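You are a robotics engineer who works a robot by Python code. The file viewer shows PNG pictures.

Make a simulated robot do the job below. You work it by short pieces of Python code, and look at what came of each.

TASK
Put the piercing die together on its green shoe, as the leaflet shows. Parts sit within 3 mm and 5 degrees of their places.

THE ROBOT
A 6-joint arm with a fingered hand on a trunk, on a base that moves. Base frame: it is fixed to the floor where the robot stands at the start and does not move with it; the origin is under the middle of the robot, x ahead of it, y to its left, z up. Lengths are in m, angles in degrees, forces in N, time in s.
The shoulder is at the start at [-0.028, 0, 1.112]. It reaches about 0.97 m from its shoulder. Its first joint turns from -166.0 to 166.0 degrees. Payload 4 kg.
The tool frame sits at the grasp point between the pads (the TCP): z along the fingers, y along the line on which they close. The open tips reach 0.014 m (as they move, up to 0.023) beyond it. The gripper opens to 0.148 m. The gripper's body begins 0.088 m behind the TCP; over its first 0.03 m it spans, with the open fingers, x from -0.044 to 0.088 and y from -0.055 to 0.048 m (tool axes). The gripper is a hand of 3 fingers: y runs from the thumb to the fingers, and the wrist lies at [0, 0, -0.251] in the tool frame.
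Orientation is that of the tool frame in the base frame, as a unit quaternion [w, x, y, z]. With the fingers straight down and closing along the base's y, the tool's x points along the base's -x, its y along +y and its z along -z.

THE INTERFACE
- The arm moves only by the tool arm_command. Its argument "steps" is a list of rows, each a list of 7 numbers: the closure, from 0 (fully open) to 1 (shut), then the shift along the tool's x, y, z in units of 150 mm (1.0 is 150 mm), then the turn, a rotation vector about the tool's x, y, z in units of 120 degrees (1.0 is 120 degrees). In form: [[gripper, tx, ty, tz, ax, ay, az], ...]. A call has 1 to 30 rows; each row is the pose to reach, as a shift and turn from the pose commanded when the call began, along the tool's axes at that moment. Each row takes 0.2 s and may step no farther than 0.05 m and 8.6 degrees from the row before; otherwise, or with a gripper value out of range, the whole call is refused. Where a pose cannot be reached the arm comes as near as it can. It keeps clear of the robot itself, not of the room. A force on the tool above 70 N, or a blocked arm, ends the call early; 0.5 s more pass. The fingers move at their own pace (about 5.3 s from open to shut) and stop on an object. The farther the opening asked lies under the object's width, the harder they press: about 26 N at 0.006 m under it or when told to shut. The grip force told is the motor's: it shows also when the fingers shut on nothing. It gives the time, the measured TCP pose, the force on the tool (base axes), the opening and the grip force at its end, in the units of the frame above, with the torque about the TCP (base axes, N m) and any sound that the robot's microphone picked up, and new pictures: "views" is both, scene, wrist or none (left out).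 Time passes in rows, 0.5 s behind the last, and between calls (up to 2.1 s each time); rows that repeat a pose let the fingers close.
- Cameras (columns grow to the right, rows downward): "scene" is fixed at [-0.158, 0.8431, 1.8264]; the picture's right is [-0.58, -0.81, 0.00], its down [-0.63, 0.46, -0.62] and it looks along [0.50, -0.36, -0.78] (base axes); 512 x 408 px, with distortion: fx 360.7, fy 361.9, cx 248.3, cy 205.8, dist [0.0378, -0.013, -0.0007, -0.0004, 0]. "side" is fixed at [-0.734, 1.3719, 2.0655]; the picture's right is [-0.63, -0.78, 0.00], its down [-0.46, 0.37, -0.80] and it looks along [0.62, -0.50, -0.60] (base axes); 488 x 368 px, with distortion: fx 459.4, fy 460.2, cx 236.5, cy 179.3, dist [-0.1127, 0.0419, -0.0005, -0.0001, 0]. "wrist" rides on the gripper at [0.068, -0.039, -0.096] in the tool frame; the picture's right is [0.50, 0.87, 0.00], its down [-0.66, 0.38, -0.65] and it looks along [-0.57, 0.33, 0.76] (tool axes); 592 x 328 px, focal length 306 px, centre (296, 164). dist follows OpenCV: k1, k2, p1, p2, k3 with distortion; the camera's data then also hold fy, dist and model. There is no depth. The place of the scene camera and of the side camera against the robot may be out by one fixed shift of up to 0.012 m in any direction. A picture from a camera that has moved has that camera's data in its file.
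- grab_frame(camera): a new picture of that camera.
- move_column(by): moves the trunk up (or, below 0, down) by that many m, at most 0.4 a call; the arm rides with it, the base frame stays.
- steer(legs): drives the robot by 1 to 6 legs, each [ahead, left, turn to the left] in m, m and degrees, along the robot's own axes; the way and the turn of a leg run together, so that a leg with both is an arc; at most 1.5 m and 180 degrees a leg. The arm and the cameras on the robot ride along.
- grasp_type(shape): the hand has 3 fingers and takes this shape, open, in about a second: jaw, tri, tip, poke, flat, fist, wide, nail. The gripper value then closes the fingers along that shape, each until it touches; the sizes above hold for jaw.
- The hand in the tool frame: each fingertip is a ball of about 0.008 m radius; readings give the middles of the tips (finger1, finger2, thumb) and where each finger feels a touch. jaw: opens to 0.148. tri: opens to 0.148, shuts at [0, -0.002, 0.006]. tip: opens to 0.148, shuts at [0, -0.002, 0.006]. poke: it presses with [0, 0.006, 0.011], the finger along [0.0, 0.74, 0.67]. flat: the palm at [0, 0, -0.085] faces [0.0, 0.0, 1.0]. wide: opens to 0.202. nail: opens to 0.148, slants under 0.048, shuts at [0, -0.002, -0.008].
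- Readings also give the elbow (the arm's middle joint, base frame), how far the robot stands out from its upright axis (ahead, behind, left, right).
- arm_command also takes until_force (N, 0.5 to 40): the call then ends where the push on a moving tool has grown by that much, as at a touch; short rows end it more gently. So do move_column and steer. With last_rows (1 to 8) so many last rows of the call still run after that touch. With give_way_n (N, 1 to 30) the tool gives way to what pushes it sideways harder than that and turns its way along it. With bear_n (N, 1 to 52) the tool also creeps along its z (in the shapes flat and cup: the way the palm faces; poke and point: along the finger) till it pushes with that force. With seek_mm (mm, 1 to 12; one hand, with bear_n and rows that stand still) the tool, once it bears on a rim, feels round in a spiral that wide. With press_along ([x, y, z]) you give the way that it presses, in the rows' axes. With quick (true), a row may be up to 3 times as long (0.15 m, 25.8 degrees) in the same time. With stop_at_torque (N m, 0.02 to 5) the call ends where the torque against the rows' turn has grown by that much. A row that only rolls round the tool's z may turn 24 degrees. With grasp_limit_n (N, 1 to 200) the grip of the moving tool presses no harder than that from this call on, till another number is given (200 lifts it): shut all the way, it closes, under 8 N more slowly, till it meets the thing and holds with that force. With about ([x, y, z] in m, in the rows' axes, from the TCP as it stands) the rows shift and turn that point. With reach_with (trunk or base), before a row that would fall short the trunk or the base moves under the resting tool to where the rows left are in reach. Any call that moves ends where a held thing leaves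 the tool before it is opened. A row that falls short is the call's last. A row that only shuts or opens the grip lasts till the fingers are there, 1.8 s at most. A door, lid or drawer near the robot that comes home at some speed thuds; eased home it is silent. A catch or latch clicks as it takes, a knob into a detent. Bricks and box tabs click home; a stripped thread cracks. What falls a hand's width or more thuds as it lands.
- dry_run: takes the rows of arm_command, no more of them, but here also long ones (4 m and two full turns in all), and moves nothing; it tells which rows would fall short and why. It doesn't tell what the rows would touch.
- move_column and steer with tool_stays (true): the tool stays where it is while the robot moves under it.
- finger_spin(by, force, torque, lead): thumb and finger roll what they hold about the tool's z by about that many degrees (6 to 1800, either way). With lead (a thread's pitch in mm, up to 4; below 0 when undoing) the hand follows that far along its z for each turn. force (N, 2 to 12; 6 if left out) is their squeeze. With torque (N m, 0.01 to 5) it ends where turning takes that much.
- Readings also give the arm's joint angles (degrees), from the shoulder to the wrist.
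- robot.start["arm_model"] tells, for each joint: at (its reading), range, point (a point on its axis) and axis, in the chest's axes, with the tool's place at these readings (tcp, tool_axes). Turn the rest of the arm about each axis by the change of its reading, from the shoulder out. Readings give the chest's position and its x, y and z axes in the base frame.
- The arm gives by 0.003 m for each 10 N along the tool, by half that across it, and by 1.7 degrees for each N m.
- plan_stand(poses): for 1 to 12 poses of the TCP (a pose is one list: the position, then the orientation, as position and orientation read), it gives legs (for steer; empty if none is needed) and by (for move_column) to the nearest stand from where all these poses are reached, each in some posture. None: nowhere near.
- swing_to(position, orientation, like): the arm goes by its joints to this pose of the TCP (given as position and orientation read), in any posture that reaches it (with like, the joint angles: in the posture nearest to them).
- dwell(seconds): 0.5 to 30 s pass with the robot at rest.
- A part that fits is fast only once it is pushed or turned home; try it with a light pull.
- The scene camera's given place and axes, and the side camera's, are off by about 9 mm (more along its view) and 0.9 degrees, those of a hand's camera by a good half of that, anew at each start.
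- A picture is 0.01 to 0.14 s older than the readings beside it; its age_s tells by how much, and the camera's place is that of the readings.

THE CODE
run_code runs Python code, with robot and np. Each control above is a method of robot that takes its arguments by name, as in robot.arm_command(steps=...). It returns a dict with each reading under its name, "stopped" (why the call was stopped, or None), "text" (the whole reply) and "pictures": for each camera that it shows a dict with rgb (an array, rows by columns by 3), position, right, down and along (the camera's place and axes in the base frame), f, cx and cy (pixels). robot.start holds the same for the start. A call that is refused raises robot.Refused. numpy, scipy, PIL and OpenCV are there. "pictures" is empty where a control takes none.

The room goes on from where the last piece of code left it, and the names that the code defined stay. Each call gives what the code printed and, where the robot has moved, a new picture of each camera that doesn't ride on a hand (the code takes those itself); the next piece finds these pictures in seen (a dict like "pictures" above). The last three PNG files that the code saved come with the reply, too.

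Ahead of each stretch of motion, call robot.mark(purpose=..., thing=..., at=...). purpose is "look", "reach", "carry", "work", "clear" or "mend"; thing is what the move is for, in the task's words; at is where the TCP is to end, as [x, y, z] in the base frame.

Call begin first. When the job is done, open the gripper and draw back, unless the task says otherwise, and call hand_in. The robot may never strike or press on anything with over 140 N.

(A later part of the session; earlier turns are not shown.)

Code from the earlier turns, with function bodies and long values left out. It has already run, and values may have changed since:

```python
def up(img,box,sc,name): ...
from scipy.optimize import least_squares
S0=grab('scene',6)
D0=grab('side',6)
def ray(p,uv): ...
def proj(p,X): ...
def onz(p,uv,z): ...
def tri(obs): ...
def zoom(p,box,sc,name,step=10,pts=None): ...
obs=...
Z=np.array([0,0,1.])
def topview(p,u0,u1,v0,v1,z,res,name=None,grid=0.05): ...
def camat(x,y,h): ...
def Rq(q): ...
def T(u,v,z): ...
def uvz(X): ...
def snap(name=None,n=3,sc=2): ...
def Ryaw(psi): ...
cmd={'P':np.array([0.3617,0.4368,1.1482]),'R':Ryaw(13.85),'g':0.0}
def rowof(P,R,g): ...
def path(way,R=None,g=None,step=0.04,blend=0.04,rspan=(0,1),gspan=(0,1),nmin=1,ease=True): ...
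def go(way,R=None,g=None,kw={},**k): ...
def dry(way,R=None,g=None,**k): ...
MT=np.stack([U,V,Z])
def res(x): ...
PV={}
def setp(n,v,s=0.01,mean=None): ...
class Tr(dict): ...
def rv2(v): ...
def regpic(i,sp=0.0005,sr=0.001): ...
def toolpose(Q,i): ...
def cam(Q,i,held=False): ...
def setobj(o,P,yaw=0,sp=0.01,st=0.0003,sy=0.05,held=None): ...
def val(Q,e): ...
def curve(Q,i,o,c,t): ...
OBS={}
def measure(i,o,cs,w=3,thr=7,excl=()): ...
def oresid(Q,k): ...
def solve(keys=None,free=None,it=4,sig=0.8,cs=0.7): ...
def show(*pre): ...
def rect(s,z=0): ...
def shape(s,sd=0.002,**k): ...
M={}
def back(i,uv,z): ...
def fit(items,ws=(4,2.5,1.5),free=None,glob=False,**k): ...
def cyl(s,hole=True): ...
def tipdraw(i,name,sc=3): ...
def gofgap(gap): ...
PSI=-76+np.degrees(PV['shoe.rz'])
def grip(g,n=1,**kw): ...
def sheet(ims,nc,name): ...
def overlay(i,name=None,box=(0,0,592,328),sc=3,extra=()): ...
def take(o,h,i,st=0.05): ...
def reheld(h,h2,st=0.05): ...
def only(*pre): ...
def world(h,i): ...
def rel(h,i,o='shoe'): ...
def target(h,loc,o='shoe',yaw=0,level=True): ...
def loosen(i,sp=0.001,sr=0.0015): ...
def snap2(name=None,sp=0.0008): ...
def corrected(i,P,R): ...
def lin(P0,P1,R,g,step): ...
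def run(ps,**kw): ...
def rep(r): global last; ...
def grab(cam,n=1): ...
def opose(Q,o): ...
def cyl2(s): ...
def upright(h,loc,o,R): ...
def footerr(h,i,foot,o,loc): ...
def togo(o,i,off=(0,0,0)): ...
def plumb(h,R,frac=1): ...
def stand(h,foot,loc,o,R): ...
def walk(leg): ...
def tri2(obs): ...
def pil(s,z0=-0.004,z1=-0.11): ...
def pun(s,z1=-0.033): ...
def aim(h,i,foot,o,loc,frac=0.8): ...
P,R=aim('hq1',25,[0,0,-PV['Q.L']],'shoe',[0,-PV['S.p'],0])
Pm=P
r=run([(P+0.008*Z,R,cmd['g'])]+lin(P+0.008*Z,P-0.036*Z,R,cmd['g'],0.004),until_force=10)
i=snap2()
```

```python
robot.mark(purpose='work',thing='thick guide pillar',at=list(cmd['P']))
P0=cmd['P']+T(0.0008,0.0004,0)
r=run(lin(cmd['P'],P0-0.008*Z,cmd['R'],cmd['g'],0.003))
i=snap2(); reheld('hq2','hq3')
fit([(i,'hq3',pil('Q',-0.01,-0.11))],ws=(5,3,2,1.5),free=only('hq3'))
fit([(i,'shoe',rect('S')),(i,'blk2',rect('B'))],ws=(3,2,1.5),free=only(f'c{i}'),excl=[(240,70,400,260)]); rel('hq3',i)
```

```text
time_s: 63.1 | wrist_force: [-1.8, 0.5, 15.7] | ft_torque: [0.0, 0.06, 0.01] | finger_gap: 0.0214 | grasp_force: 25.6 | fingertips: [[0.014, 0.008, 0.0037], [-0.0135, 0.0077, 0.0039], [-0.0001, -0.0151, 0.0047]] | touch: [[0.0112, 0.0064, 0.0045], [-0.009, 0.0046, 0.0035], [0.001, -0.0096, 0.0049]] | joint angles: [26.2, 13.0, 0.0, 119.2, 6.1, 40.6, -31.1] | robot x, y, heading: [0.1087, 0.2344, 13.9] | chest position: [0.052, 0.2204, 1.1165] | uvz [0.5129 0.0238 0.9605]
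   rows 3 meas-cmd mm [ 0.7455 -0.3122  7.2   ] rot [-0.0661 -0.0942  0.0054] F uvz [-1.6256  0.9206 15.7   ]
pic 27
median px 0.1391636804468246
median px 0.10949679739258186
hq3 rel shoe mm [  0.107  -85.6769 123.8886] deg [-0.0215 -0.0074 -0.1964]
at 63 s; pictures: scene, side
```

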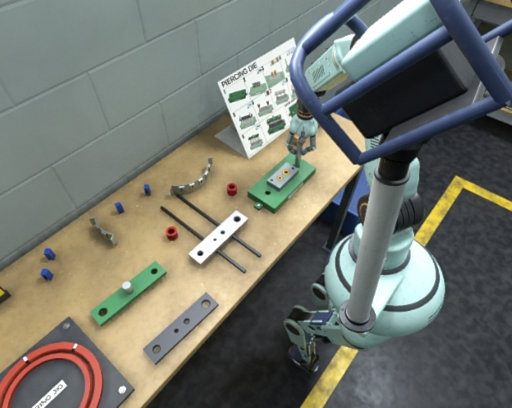

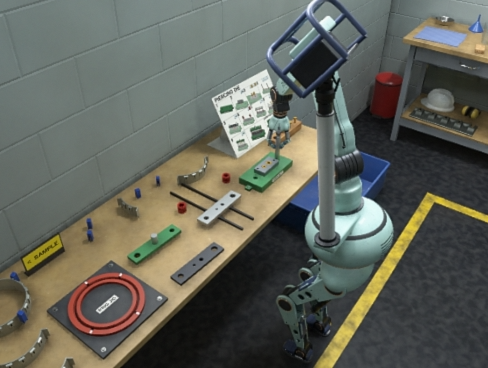

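```python
robot.mark(purpose='clear',thing='thick guide pillar',at=list(P0+0.08*Z))
run([(P0,cmd['R'],cmd['g']),(P0,cmd['R'],gofgap(0.038))])
P=MT.T@opose(PV,'pilS')[0]-0.04*Z
robot.mark(purpose='reach',thing='thin guide pillar',at=list(P))
go([P0+0.10*Z,P+0.097*Z,P],Ryaw(PSI),step=0.03,blend=0.03)
i=snap2()
fit([(i,'pilS',pil('R',-0.01))],ws=(6,3,2,1.5),free=only('pilS','R',f'c{i}'),glob=True); togo('pilS',i,(0,0,-0.04)); show('R','pilS')
overlay(i,'a.png')
```

```text
time_s: 64.2 | wrist_force: [-0.6, -0.4, 0.0] | ft_torque: [0.0, 0.02, 0.01] | finger_gap: 0.0371 | grasp_force: 0.0 | fingertips: [[0.0224, 0.0129, 0.0053], [-0.0224, 0.0131, 0.005], [-0.0001, -0.0252, 0.0064]] | joint angles: [26.3, 12.9, 0.0, 119.3, 6.1, 40.8, -31.1] | robot x, y, heading: [0.1088, 0.2344, 13.9] | chest position: [0.0521, 0.22, 1.1167] | uvz [0.5127 0.0239 0.961 ]
   rows 2 meas-cmd mm [ 0.5515 -0.2638 -0.3   ] rot [ 0.0047 -0.1843  0.0051] F uvz [-0.6789 -0.243   0.    ]
time_s: 68.3 | wrist_force: [0.3, 0.1, -0.5] | ft_torque: [-0.03, -0.01, 0.02] | finger_gap: 0.0371 | grasp_force: 0.0 | fingertips: [[0.0233, 0.0123, 0.0054], [-0.0221, 0.0137, 0.006], [0.0, -0.0252, 0.0056]] | joint angles: [39.7, 39.3, 0.0, 72.9, 6.3, 61.7, -42.9] | robot x, y, heading: [0.1088, 0.2344, 13.9] | chest position: [0.0522, 0.2199, 1.1167] | uvz [ 0.6141 -0.1833  0.9648]
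   rows 18 meas-cmd mm [0.2831 1.5227 0.5456] rot [ 0.1609 -0.0194  0.0962] F uvz [ 0.3153  0.0245 -0.5   ]
pic 28
median px 0.13488737689510175
to go mm [-1.8184 -1.3438  0.6027]
R r=9.0(0.1) rt=7.1(0.1)
pilS x=614.0(0.2) y=-184.6(0.2) z=1004.3(0.3) rx=0.1(3.9) ry=1.5(2.5) rz=-0.2(50.0)
at 68 s; pictures: scene, side, a.png
```

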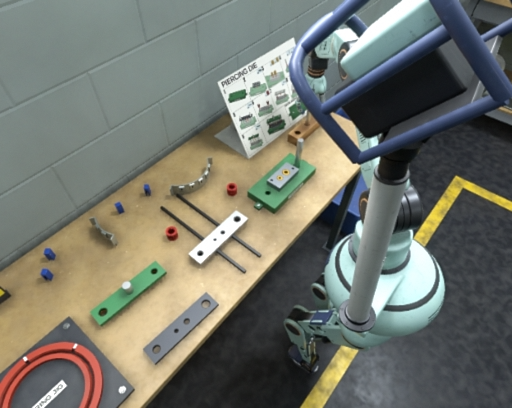

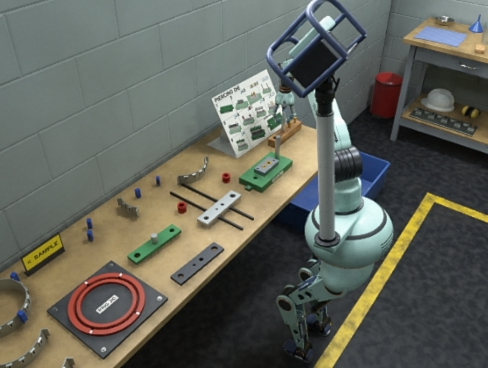

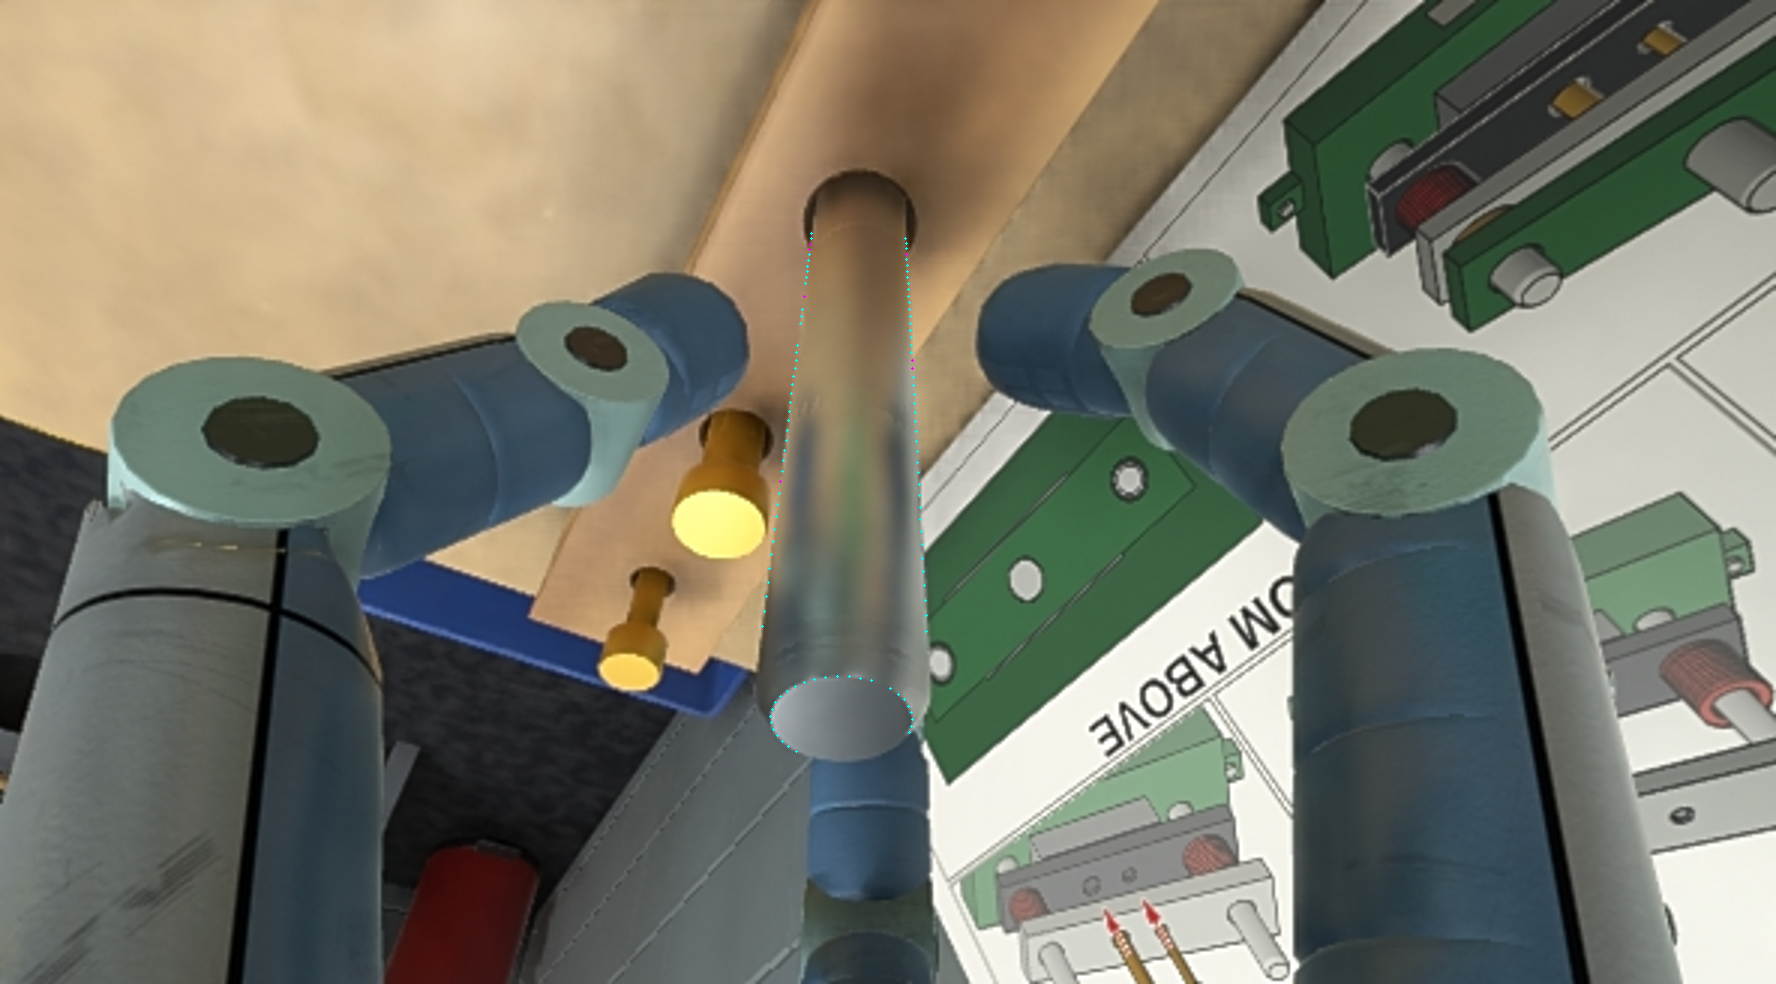

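```python
Pn=cmd['P']+T(-0.0021,-0.0018,0)
r=run([(Pn,cmd['R'],gofgap(0.033))]+[(Pn,cmd['R'],gofgap(0.006))]*2)
assert r['grasp_force']>12
i=snap2(); take('pilS','hr0',i)
fit([(i,'hr0',pil('R',-0.01))],ws=(6,3,2,1.5),free=only('hr0')); show('hr0')
OFF=T(0.0012,0.0006,0)
P=stand('hr0',[0,0,-0.155],[0,PV['S.p'],0],'shoe',cmd['R'])-OFF
robot.mark(purpose='carry',thing='thin guide pillar',at=list(P-0.03*Z))
go([cmd['P']+0.085*Z,T(0.595,0.06,1.045),P+0.045*Z,P+0.008*Z],step=0.036,blend=0.03)
i=snap2(); reheld('hr0','hr1')
fit([(i,'hr1',pil('R',-0.01,-0.135)+[('near',0,0,'-Q.L','R.r')])],ws=(5,3,2,1.5),free=only('hr1')); show('hr1')
fit([(i,'shoe',rect('S')),(i,'blk2',rect('B'))],ws=(3,2,1.5),free=only(f'c{i}'),excl=[(190,100,400,328),(268,50,316,100)]); rel('hr1',i)
footerr('hr1',i,[0,0,-PV['Q.L']],'shoe',[0,PV['S.p'],0]); show(f'c{i}')
overlay(i,'a.png',extra=[('shoe',[('circ',0,'S.p',0,'S.rSo')])])
```

```text
time_s: 70.3 | wrist_force: [0.4, 0.9, 0.0] | mean force: [0.06, -0.18, -0.14] | ft_torque: [-0.02, 0.01, 0.05] | finger_gap: 0.0159 | grasp_force: 25.9 | fingertips: [[0.0116, 0.0066, 0.0043], [-0.0116, 0.0068, 0.0054], [0.0001, -0.013, 0.0038]] | touch: [[0.0083, 0.0046, 0.0047], [-0.0079, 0.0035, 0.0046], [-0.0003, -0.0082, 0.004]] | joint angles: [40.1, 39.1, 0.0, 73.1, 6.3, 61.7, -43.3] | robot x, y, heading: [0.1088, 0.2344, 13.9] | chest position: [0.0523, 0.2199, 1.1167] | uvz [ 0.6126 -0.1863  0.9645]
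   rows 3 meas-cmd mm [0.9056 0.2901 0.2456] rot [ 0.0708 -0.0901  0.0962] F uvz [0.6058 0.7765 0.    ]
pic 29
median px 0.2302670904888113
hr0 x=7.6(0.4) y=-2.5(0.3) z=-44.6(0.4) rx=-84.6(7.1) ry=-33.7(4.8) rz=0.0(50.0)
time_s: 75.1 | wrist_force: [-0.1, 0.0, -2.7] | ft_torque: [0.0, -0.04, -0.01] | finger_gap: 0.0159 | grasp_force: 25.9 | fingertips: [[0.0116, 0.0066, 0.0043], [-0.0116, 0.0068, 0.0054], [0.0001, -0.013, 0.0038]] | touch: [[0.0083, 0.005, 0.0055], [-0.008, 0.0046, 0.0052], [0.0002, -0.0081, 0.0042]] | joint angles: [-0.1, 2.6, 0.0, 125.4, 0.3, 43.7, -0.6] | robot x, y, heading: [0.1088, 0.2344, 13.9] | chest position: [0.0523, 0.22, 1.1167] | uvz [0.5095 0.2016 0.9987]
   rows 19 meas-cmd mm [-0.0443  1.4768  0.7574] rot [ 0.0708 -0.0901  0.0962] F uvz [-0.097   0.0242 -2.7   ]
pic 30
median px 0.17650200163524332
hr1 x=-0.3(0.4) y=0.7(0.2) z=-41.4(0.3) rx=83.5(2.4) ry=33.0(1.5) rz=-0.7(50.0)
median px 0.13606425217313511
hr1 rel shoe mm [ -3.1856  90.9145 160.2035] deg [ 0.0012  0.0298 -0.2417]
to go mm [  3.2865  -5.8542 -10.3191]
c30 x=-0.1(0.2) rx=0.4(1.1) y=0.5(0.1) ry=0.2(1.2) z=0.8(0.3) rz=0.2(1.0)
at 75 s; pictures: scene, side, a.png
```

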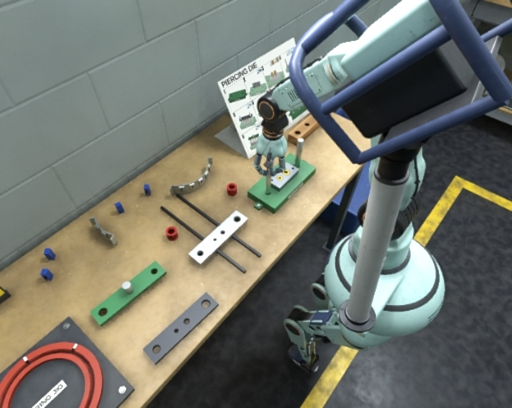

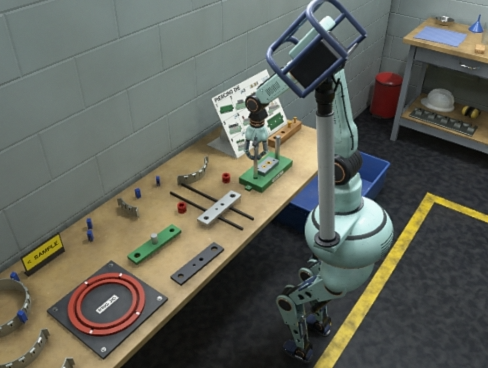

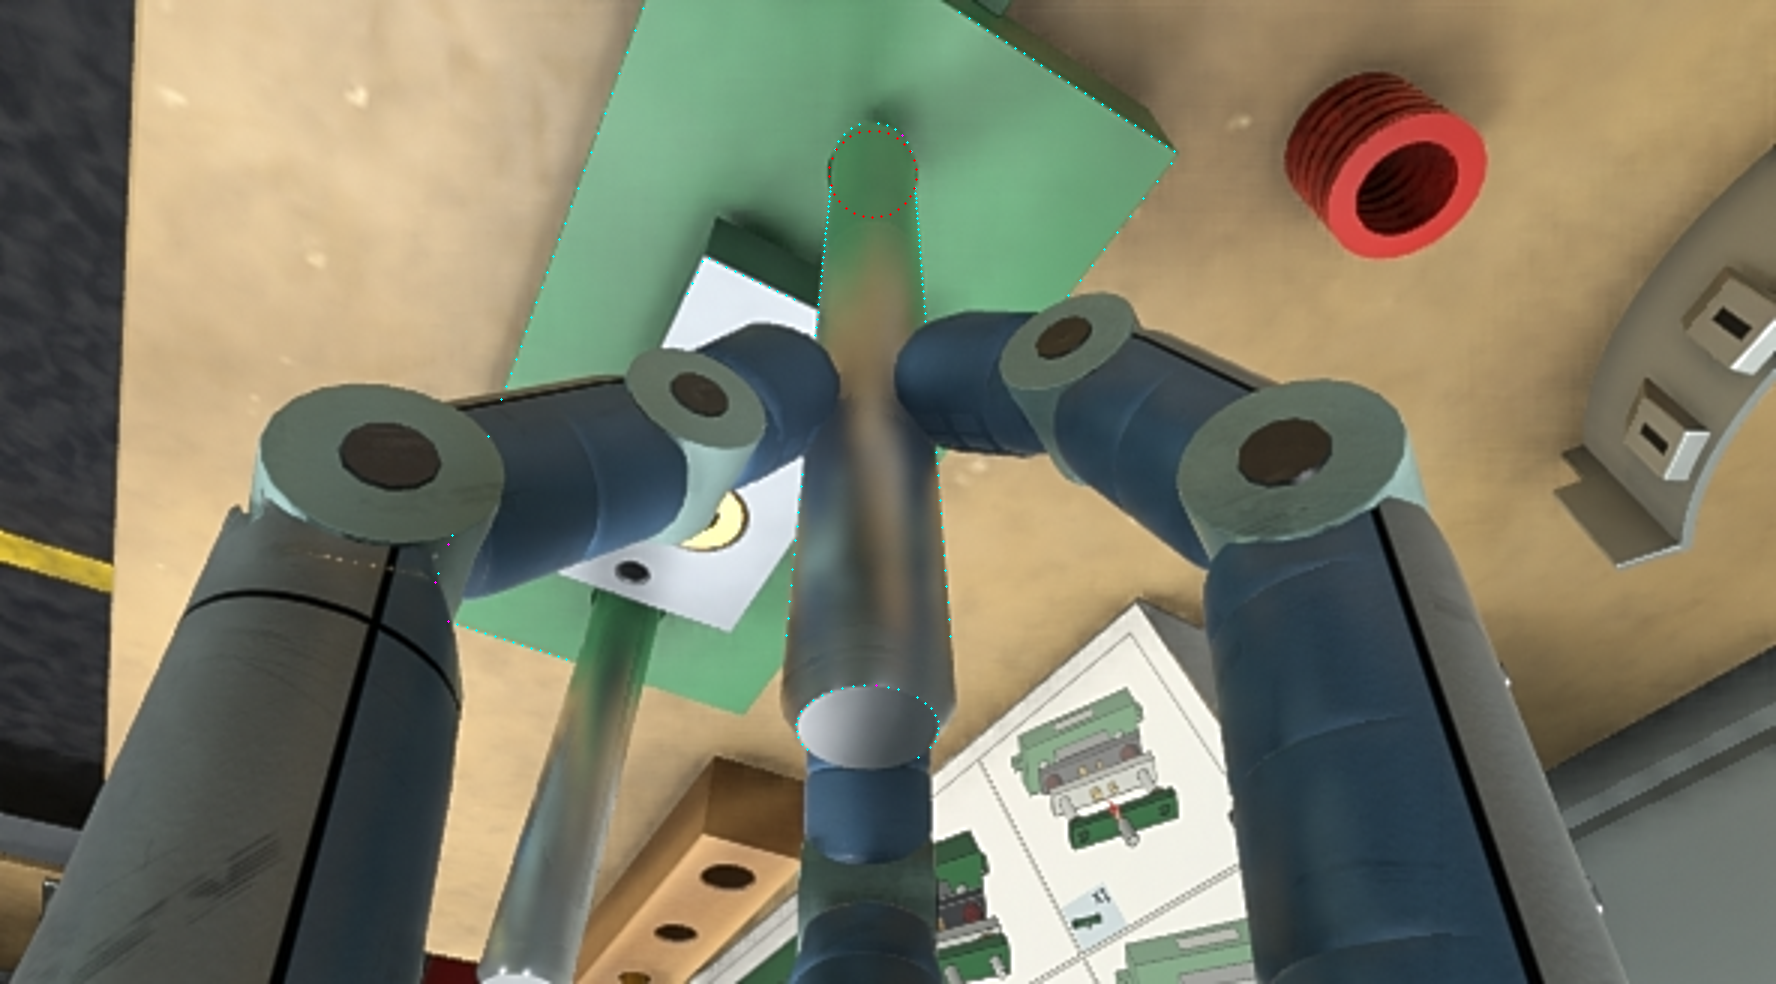

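```python
def drop(o=None,i=None):
    for k in list(OBS):
        if (o is None or k[1]==o) and (i is None or k[0]==i): del OBS[k]
drop('hr0')
P,R=aim('hr1',30,[0,0,-PV['Q.L']],'shoe',[0,PV['S.p'],0]); Pm=P
r=run([(P+0.010*Z,R,cmd['g'])]+lin(P+0.010*Z,P-0.036*Z,R,cmd['g'],0.004),until_force=15)
print('depth',Pm[2]-r['position'][2])
i=snap2(); reheld('hr1','hr2')
fit([(i,'hr2',pil('R',-0.01,-0.11))],ws=(4,3,2,1.5),free=only('hr2'))
fit([(i,'shoe',rect('S')),(i,'blk2',rect('B'))],ws=(3,2,1.5),free=only(f'c{i}'),excl=[(190,110,400,328),(268,45,316,110)]); rel('hr2',i)
overlay(i,'a.png')
```

```text
time_s: 78.4 | wrist_force: [-1.5, 0.7, 0.2] | ft_torque: [0.0, 0.05, 0.04] | finger_gap: 0.0175 | grasp_force: 25.6 | fingertips: [[0.0116, 0.0066, 0.0043], [-0.0115, 0.0075, 0.0041], [-0.0004, -0.0123, 0.0043]] | touch: [[0.0087, 0.0053, 0.0049], [-0.0083, 0.006, 0.0037], [0.0008, -0.0082, 0.0046]] | joint angles: [1.1, 7.3, 0.0, 126.6, 0.7, 37.8, -2.1] | robot x, y, heading: [0.1088, 0.2344, 13.9] | chest position: [0.052, 0.22, 1.1166] | stopped in row 13: the force on the tool changed by as much as was asked; the commanded pose now lies on the row's line, as far along as the tool got | uvz [0.513  0.194  0.9627]
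   rows 13 meas-cmd mm [ 0.1579 -0.324   0.    ] rot [0.1572 0.0017 0.0962] F uvz [-1.2861  1.0421  0.2   ]
depth 0.02492331365261813
pic 31
median px 0.10815552960586683
median px 0.12962634352732677
hr2 rel shoe mm [  1.7971  83.6501 124.3327] deg [ 0.6476  0.949  -0.2435]
at 78 s; pictures: scene, side, a.png
```

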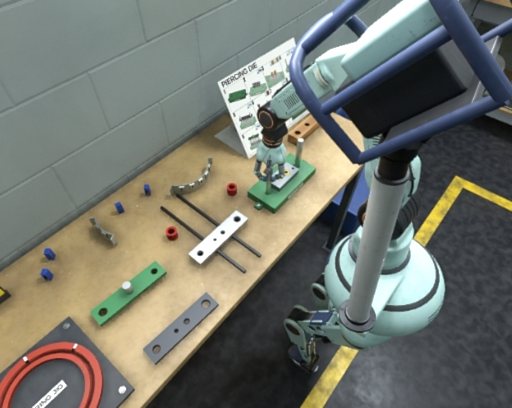

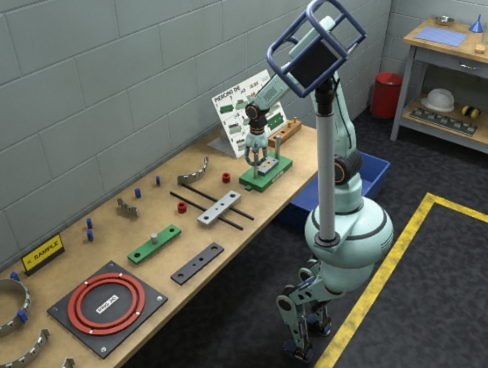

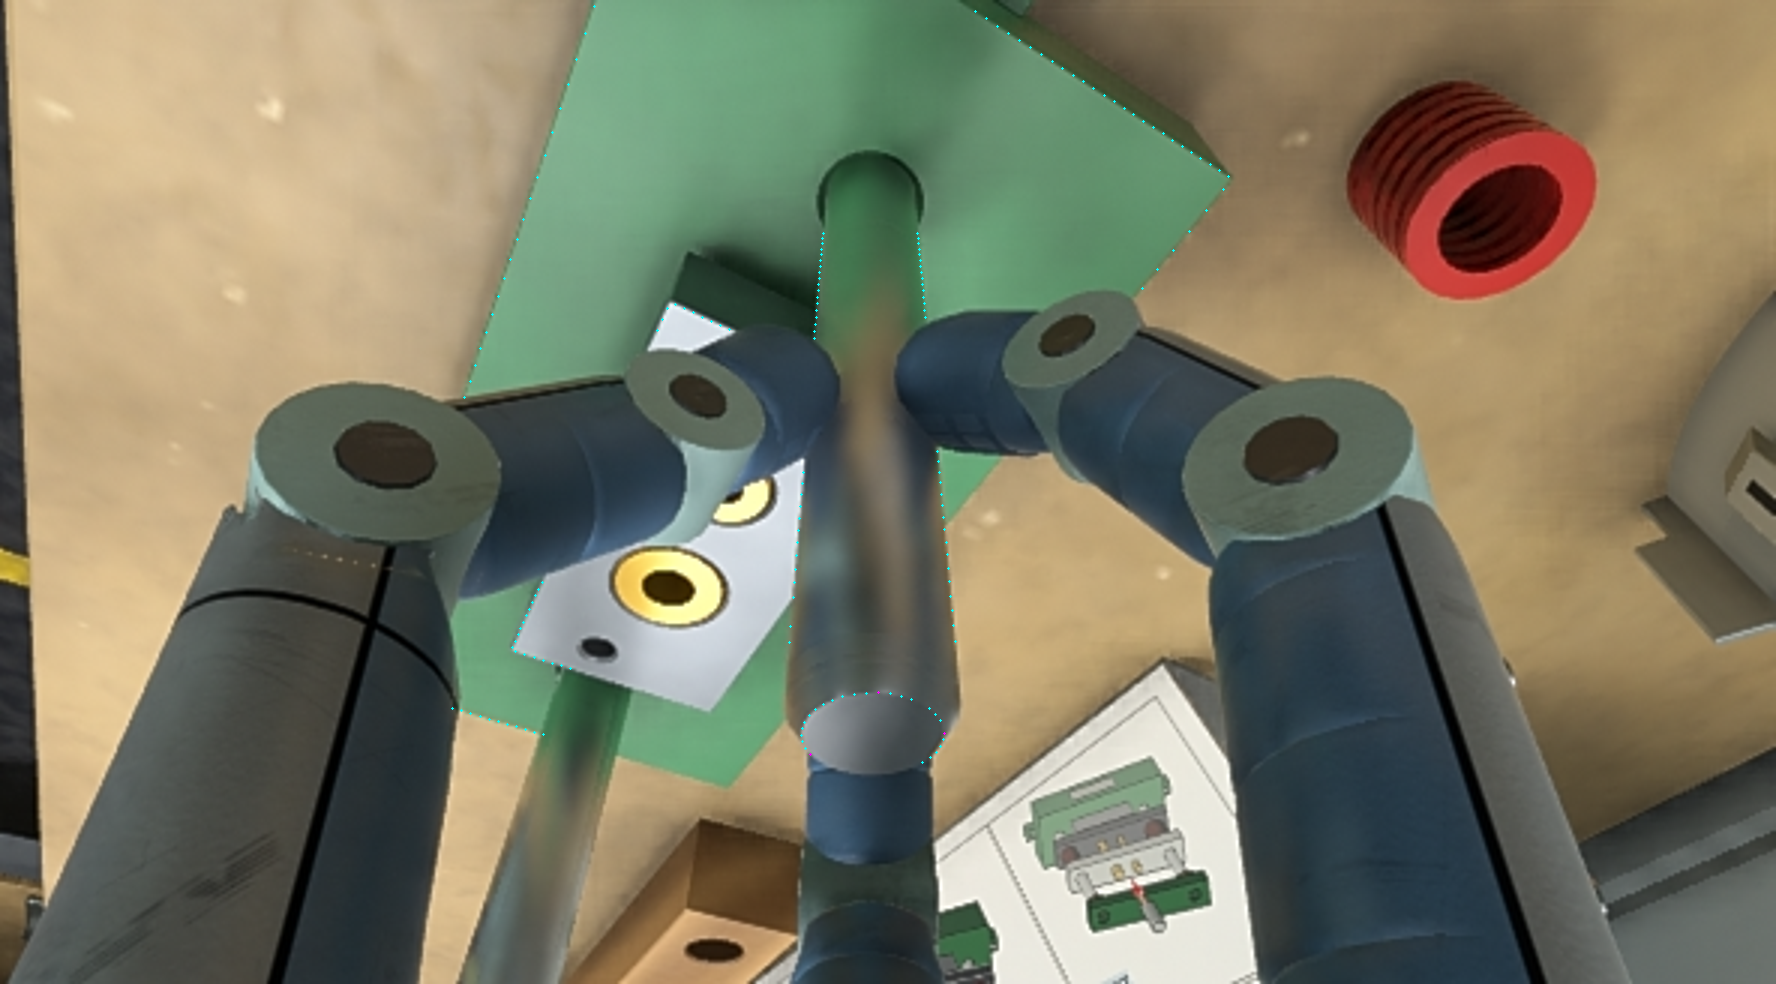

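```python
def pt(o,loc): P,R=opose(PV,o); return MT.T@(P+R@np.array([val(PV,e) for e in loc]))
known={'shoeBig':pt('shoe',[0,'-S.p',0]),'shoeSmall':pt('shoe',[0,'S.p',0]),'btnA':pt('btnA',[0,0,0]),'sprA':pt('sprA',[0,0,0]),'blkBig':pt('blk',[0,'P.v1',0]),'blkSmall':pt('blk',[0,'P.v2',0]),'sprB':pt('sprB',[0,0,0]),'btnB':pt('btnB',[0,0,0]),'ppBig':pt('pp',[0,'-S.p',0]),'ppSmall':pt('pp',[0,'S.p',0]),'pilSmallTop':pt('pilS',[0,0,0]),'punBig':pt('pun1',[0,0,0]),'punSmall':pt('pun2',[0,0,0])}
def adj(p,x):
    q=dict(p); q['position']=p['position']+x[:3]
    for k in('right','down','along'): q[k]=rv2(x[3:])@p[k]
    return q
CAL={}
for j,(nm,p) in enumerate((('scene',S0),('side',D0))):
    s_=least_squares(lambda x:np.r_[(proj(adj(p,x),np.array(list(known.values())))-[obs[k][j][1] for k in known]).ravel()/0.3,x[:3]/0.01,x[3:]/0.015],np.zeros(6),x_scale=0.01); CAL[nm]=s_.x; print(nm,s_.x,np.std(s_.fun[:-6])*0.3)
Sc,Dc=adj(S0,CAL['scene']),adj(D0,CAL['side'])
for k in('strBig','strSmall','topBig','topSmall'): print(k,uvz(tri([(Sc,obs[k][0][1]),(Dc,obs[k][1][1])])[0]),uvz(onz(Sc,obs[k][0][1],0.858)))
topview(Sc,0.34,0.46,0.57,0.83,0.858,0.0002,'a.png',0.02);topview(Dc,0.34,0.46,0.57,0.83,0.858,0.0002,'b.png',0.02)
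print(back(2,(466.5,70.5),0.858),back(2,(475,62),0.8495))
overlay(2,'c.png',(450,50,500,100),14)
```

```text
scene [-0.0038  0.0024  0.0048 -0.005   0.0103  0.0019] 0.12078928125608253
side [ 0.0019 -0.0009 -0.0033  0.0078  0.0025 -0.0037] 0.09581322020815507
strBig [0.3988 0.6164 0.8654] [0.4014 0.6145 0.858 ]
strSmall [0.411  0.785  0.8613] [0.4126 0.7849 0.858 ]
topBig [0.5914 0.8154 0.8744] [0.6013 0.8149 0.858 ]
topSmall [0.5819 0.645  0.8727] [0.5901 0.6417 0.858 ]
[0.4243 0.5821 0.858 ] [0.4115 0.5886 0.8495]
at 78 s; pictures: a.png, b.png, c.png
```

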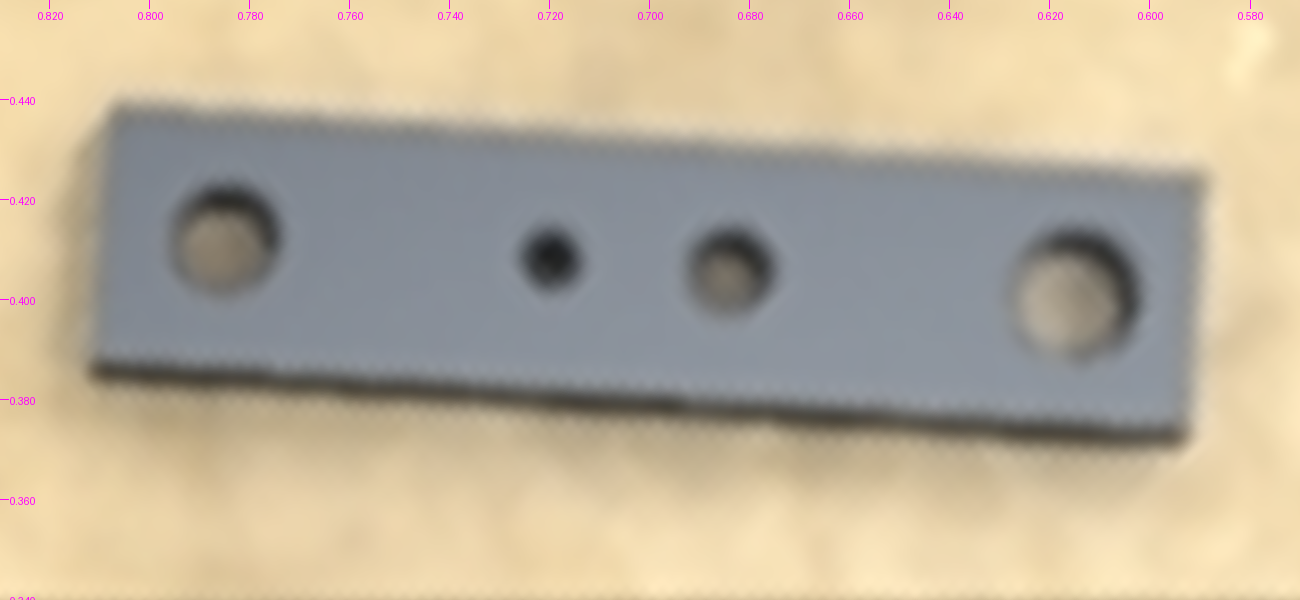

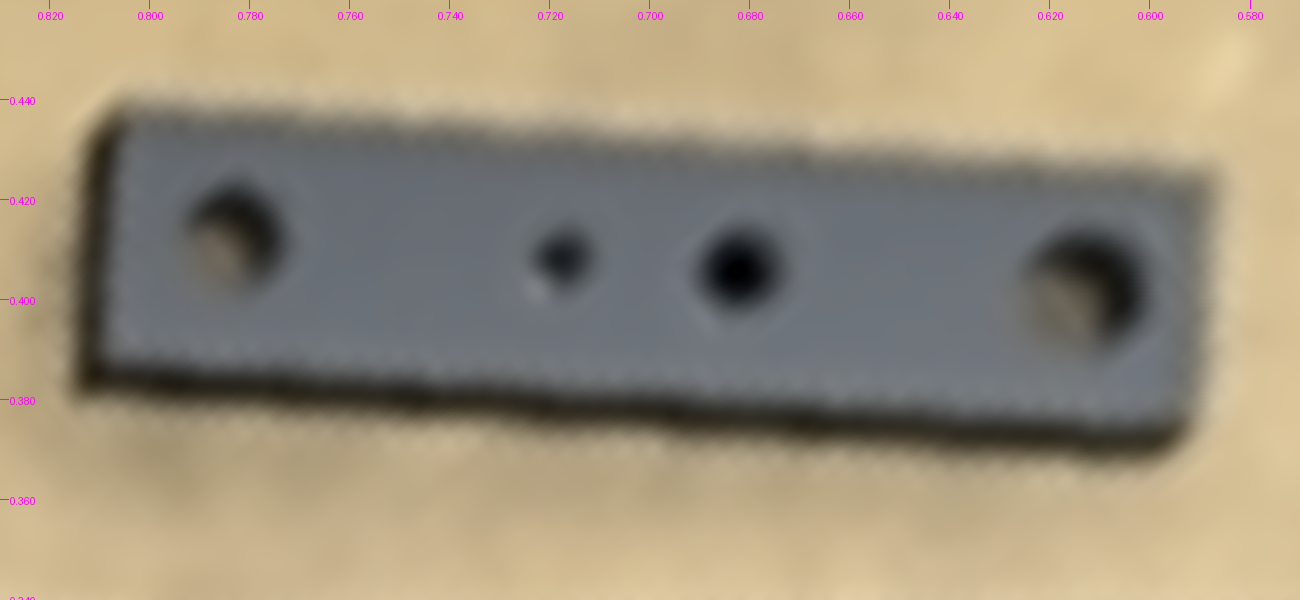

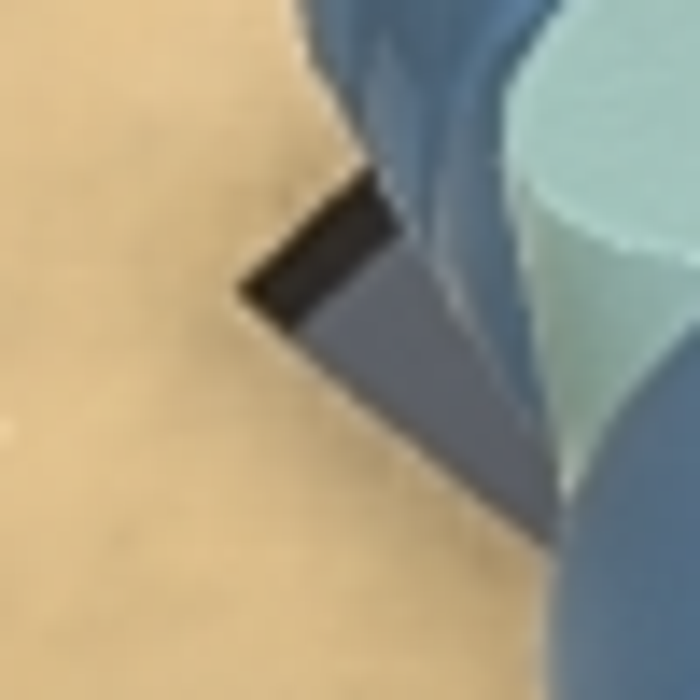

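```python
b=back(2,(466.3,70.2),0.8495); print(b,[(z,back(2,(470.4,73.4),z)) for z in(0.857,0.859,0.861)])
setobj('str',[0.4068,0.700,0.8585],-3.76); shape('T',a=26,b=110,rB=13,rS=11,r1=9,r2=6.3,h=9)
M['str']=rect('T')+[('circ',0,'-S.p',0,'T.rB'),('circ',0,'S.p',0,'T.rS'),('circ',0,'P.v1',0,'T.r1'),('circ',0,'P.v2',0,'T.r2')]
P0=cmd['P']+T(-0.001,0.001,0)
robot.mark(purpose='clear',thing='thin guide pillar',at=list(P0+0.08*Z))
run([(P0,cmd['R'],cmd['g']),(P0,cmd['R'],gofgap(0.035))])
P=pt('str',[0.014,0,0])
robot.mark(purpose='reach',thing='stripper plate',at=list(P+0.006*Z))
go([P0+0.105*Z,P+0.14*Z,P+0.065*Z],Ryaw(-76-3.76),gofgap(0.094),step=0.045,blend=0.035,rspan=(0.2,0.9),gspan=(0.1,0.85))
i=snap2()
overlay(i,'a.png',extra=[('str',M['str'])])
```

```text
[0.425  0.5877 0.8495] [(0.857, array([0.4247, 0.5906, 0.857 ])), (0.859, array([0.4245, 0.5891, 0.859 ])), (0.861, array([0.4243, 0.5876, 0.861 ]))]
time_s: 79.6 | wrist_force: [-0.6, -0.7, -0.4] | ft_torque: [0.02, 0.01, 0.01] | finger_gap: 0.0345 | grasp_force: 0.1 | fingertips: [[0.0212, 0.0124, 0.0064], [-0.0212, 0.0117, 0.0061], [0.0003, -0.0253, 0.0061]] | joint angles: [0.9, 7.2, 0.0, 126.9, 0.6, 37.6, -1.8] | robot x, y, heading: [0.1088, 0.2344, 13.9] | chest position: [0.0521, 0.22, 1.1167] | uvz [0.5117 0.1948 0.9615]
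   rows 2 meas-cmd mm [-0.0795 -0.5002 -1.2   ] rot [ 0.0671 -0.0691  0.0962] F uvz [-0.7515 -0.5341 -0.4   ]
time_s: 84.0 | wrist_force: [0.0, -0.1, 0.0] | ft_torque: [-0.03, -0.02, 0.01] | finger_gap: 0.0917 | grasp_force: 0.1 | fingertips: [[0.0461, 0.0269, 0.0056], [-0.0471, 0.027, 0.0061], [-0.0001, -0.0541, 0.006]] | joint angles: [-61.4, 38.6, 0.0, 86.6, -9.5, 51.1, 70.7] | robot x, y, heading: [0.1088, 0.2344, 13.9] | chest position: [0.0521, 0.2201, 1.1167] | uvz [0.4194 0.698  0.9218]
   rows 20 meas-cmd mm [-1.3579 -1.1142 -1.7   ] rot [-0.025  -0.1602 -0.0126] F uvz [-0.0242 -0.097   0.    ]
pic 32
at 84 s; pictures: scene, side, a.png
```

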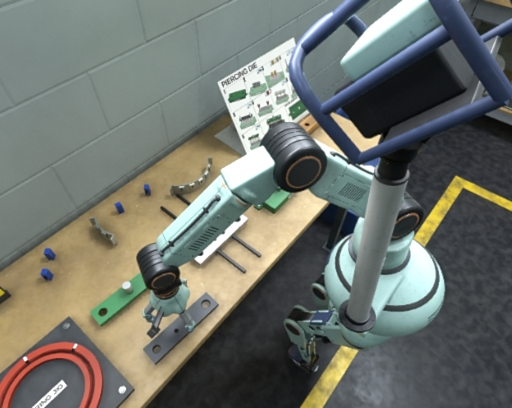

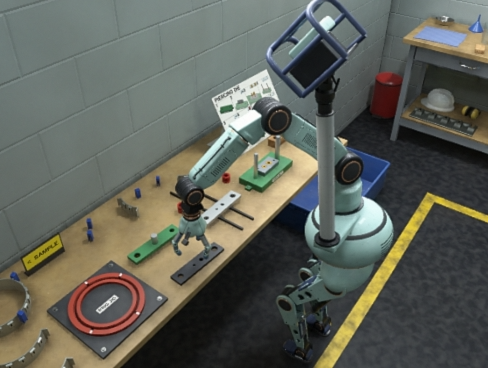

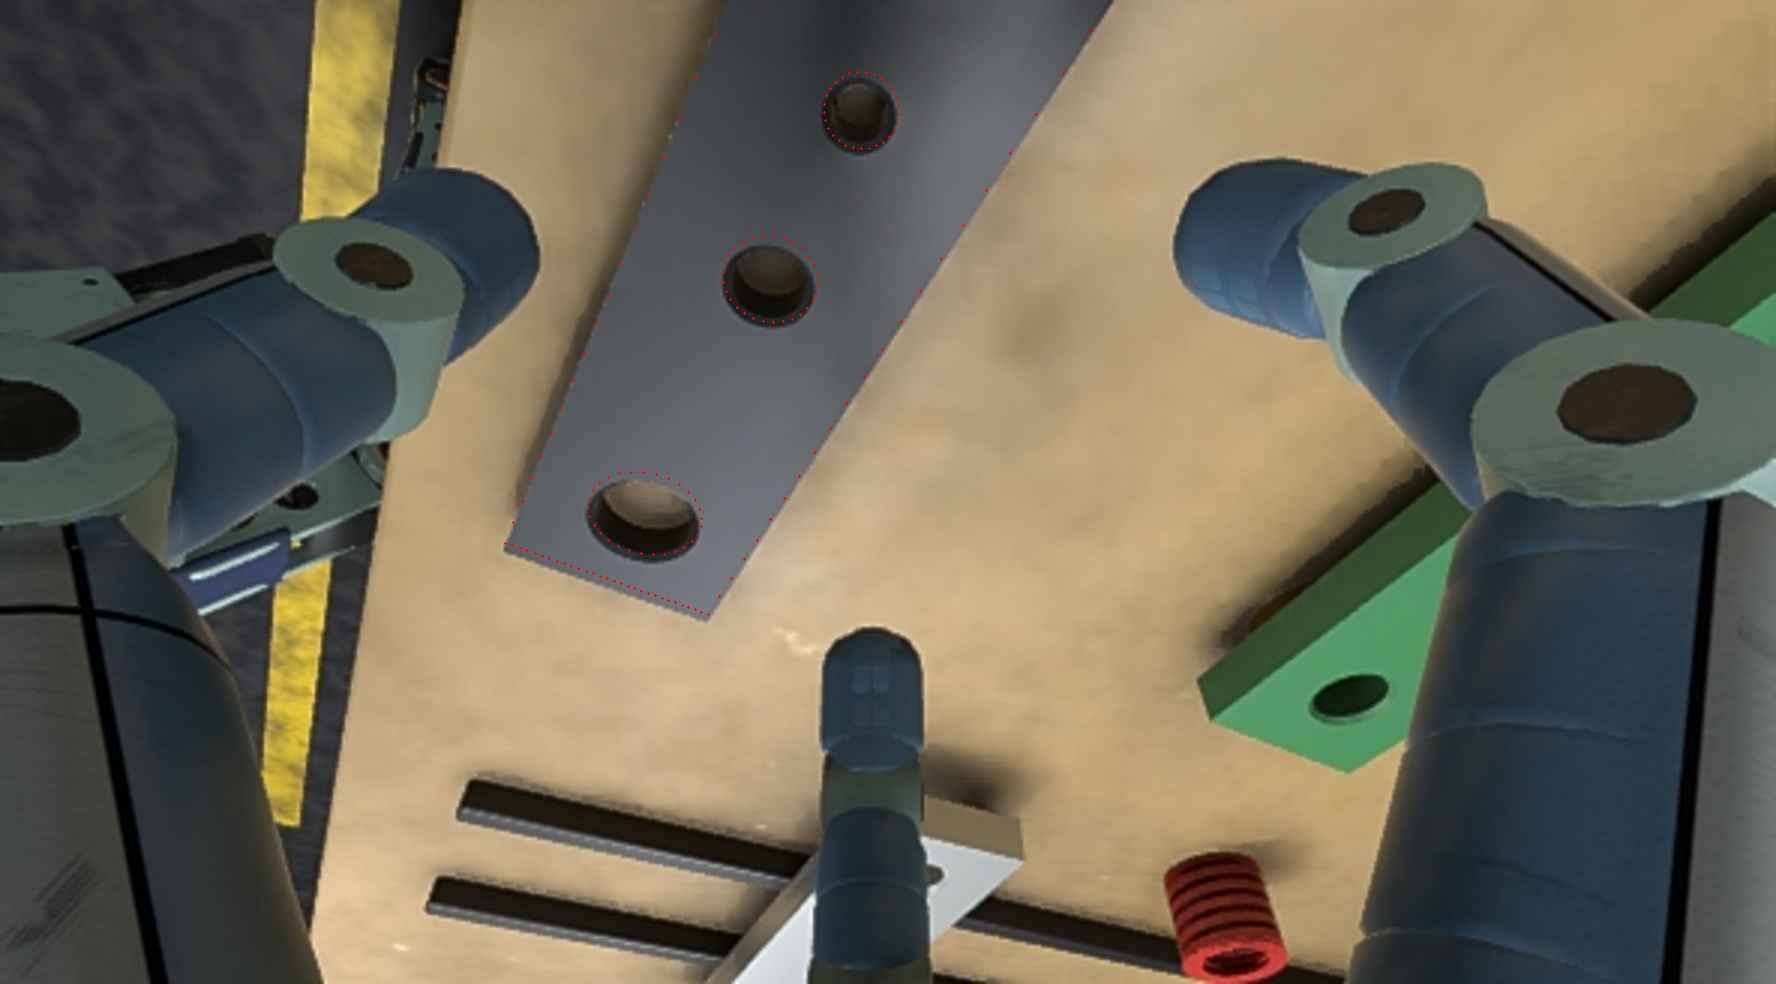

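```python
fit([(32,'str',M['str']),(32,'sprB',M['sprB']),(2,'str',[rect('T')[0],rect('T')[3],('line','-T.a','-T.b','-T.h','T.a','-T.b','-T.h')])],ws=(3,2,1.5),glob=True); show('str','T','c32','shoe','he')
R=Ryaw(-76+np.degrees(PV['str.rz'])); P=cmd['P']+togo('str',32,(0.0145,0.001,0)); P[2]=0.8655
r=run(path([P+0.03*Z,P+0.008*Z],R,gofgap(0.092),step=0.025))
r=run(lin(cmd['P'],P-0.005*Z,R,cmd['g'],0.003),until_force=4)
i=snap2(); fit([(i,'str',M['str'])],ws=(4,2,1.5),free=only(f'c{i}')); togo('str',i)
overlay(i,'a.png')
```

```text
median px 0.13189317060873837
str x=406.2(0.7) y=699.7(0.7) z=859.8(1.7) rx=-0.0(0.3) ry=0.0(0.3) rz=-62.9(1.8)
T a=26.1(0.1) b=110.3(0.3) rB=12.9(0.1) rS=11.0(0.0) r1=8.7(0.1) r2=6.2(0.1) h=10.4(0.9)
c32 x=-0.3(0.5) rx=0.4(1.2) y=-0.1(0.6) ry=0.5(1.2) z=-0.9(0.5) rz=-0.1(1.2)
shoe x=513.2(0.4) y=109.6(0.4) z=880.1(1.6) rx=-0.1(0.3) ry=-0.1(0.3) rz=3.4(1.0)
he x=0.4(0.5) rx=5.1(0.7) y=3.1(0.5) ry=-0.8(0.9) z=0.4(1.6) rz=8.0(0.8) f=999.7(0.8)
to go mm [  0.9402   1.7477 -61.7026]
time_s: 85.1 | wrist_force: [0.4, 0.7, 0.1] | ft_torque: [0.0, 0.01, -0.01] | finger_gap: 0.0913 | grasp_force: 0.1 | fingertips: [[0.0461, 0.0269, 0.0056], [-0.0471, 0.027, 0.0061], [0.0001, -0.0531, 0.0061]] | joint angles: [-60.7, 43.6, 0.0, 86.5, -10.2, 46.2, 71.1] | robot x, y, heading: [0.1088, 0.2344, 13.9] | chest position: [0.0522, 0.2199, 1.1167] | uvz [0.4206 0.7015 0.8721]
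   rows 3 meas-cmd mm [-1.1119  0.6556 -1.4   ] rot [-0.0248 -0.1602 -0.0079] F uvz [0.5575 0.5824 0.1   ]
time_s: 86.6 | wrist_force: [0.2, 0.4, 1.0] | ft_torque: [0.03, 0.0, 0.03] | finger_gap: 0.0914 | grasp_force: 0.0 | fingertips: [[0.0467, 0.0273, 0.0061], [-0.0471, 0.027, 0.0061], [0.0001, -0.0531, 0.0061]] | joint angles: [-60.6, 44.2, 0.0, 86.7, -10.4, 45.3, 71.2] | robot x, y, heading: [0.1088, 0.2344, 13.9] | chest position: [0.0521, 0.2199, 1.1167] | stopped in row 5: the force on the tool changed by as much as was asked; the commanded pose now lies on the row's line, as far along as the tool got | uvz [0.4224 0.7017 0.8644]
   rows 5 meas-cmd mm [0.6828 0.8265 0.    ] rot [ 0.0677 -0.0925 -0.0079] F uvz [0.2908 0.3397 1.    ]
pic 33
median px 0.11883617771235291
to go mm [-15.7225  -0.4786  -5.088 ]
at 87 s; pictures: scene, side, a.png
```

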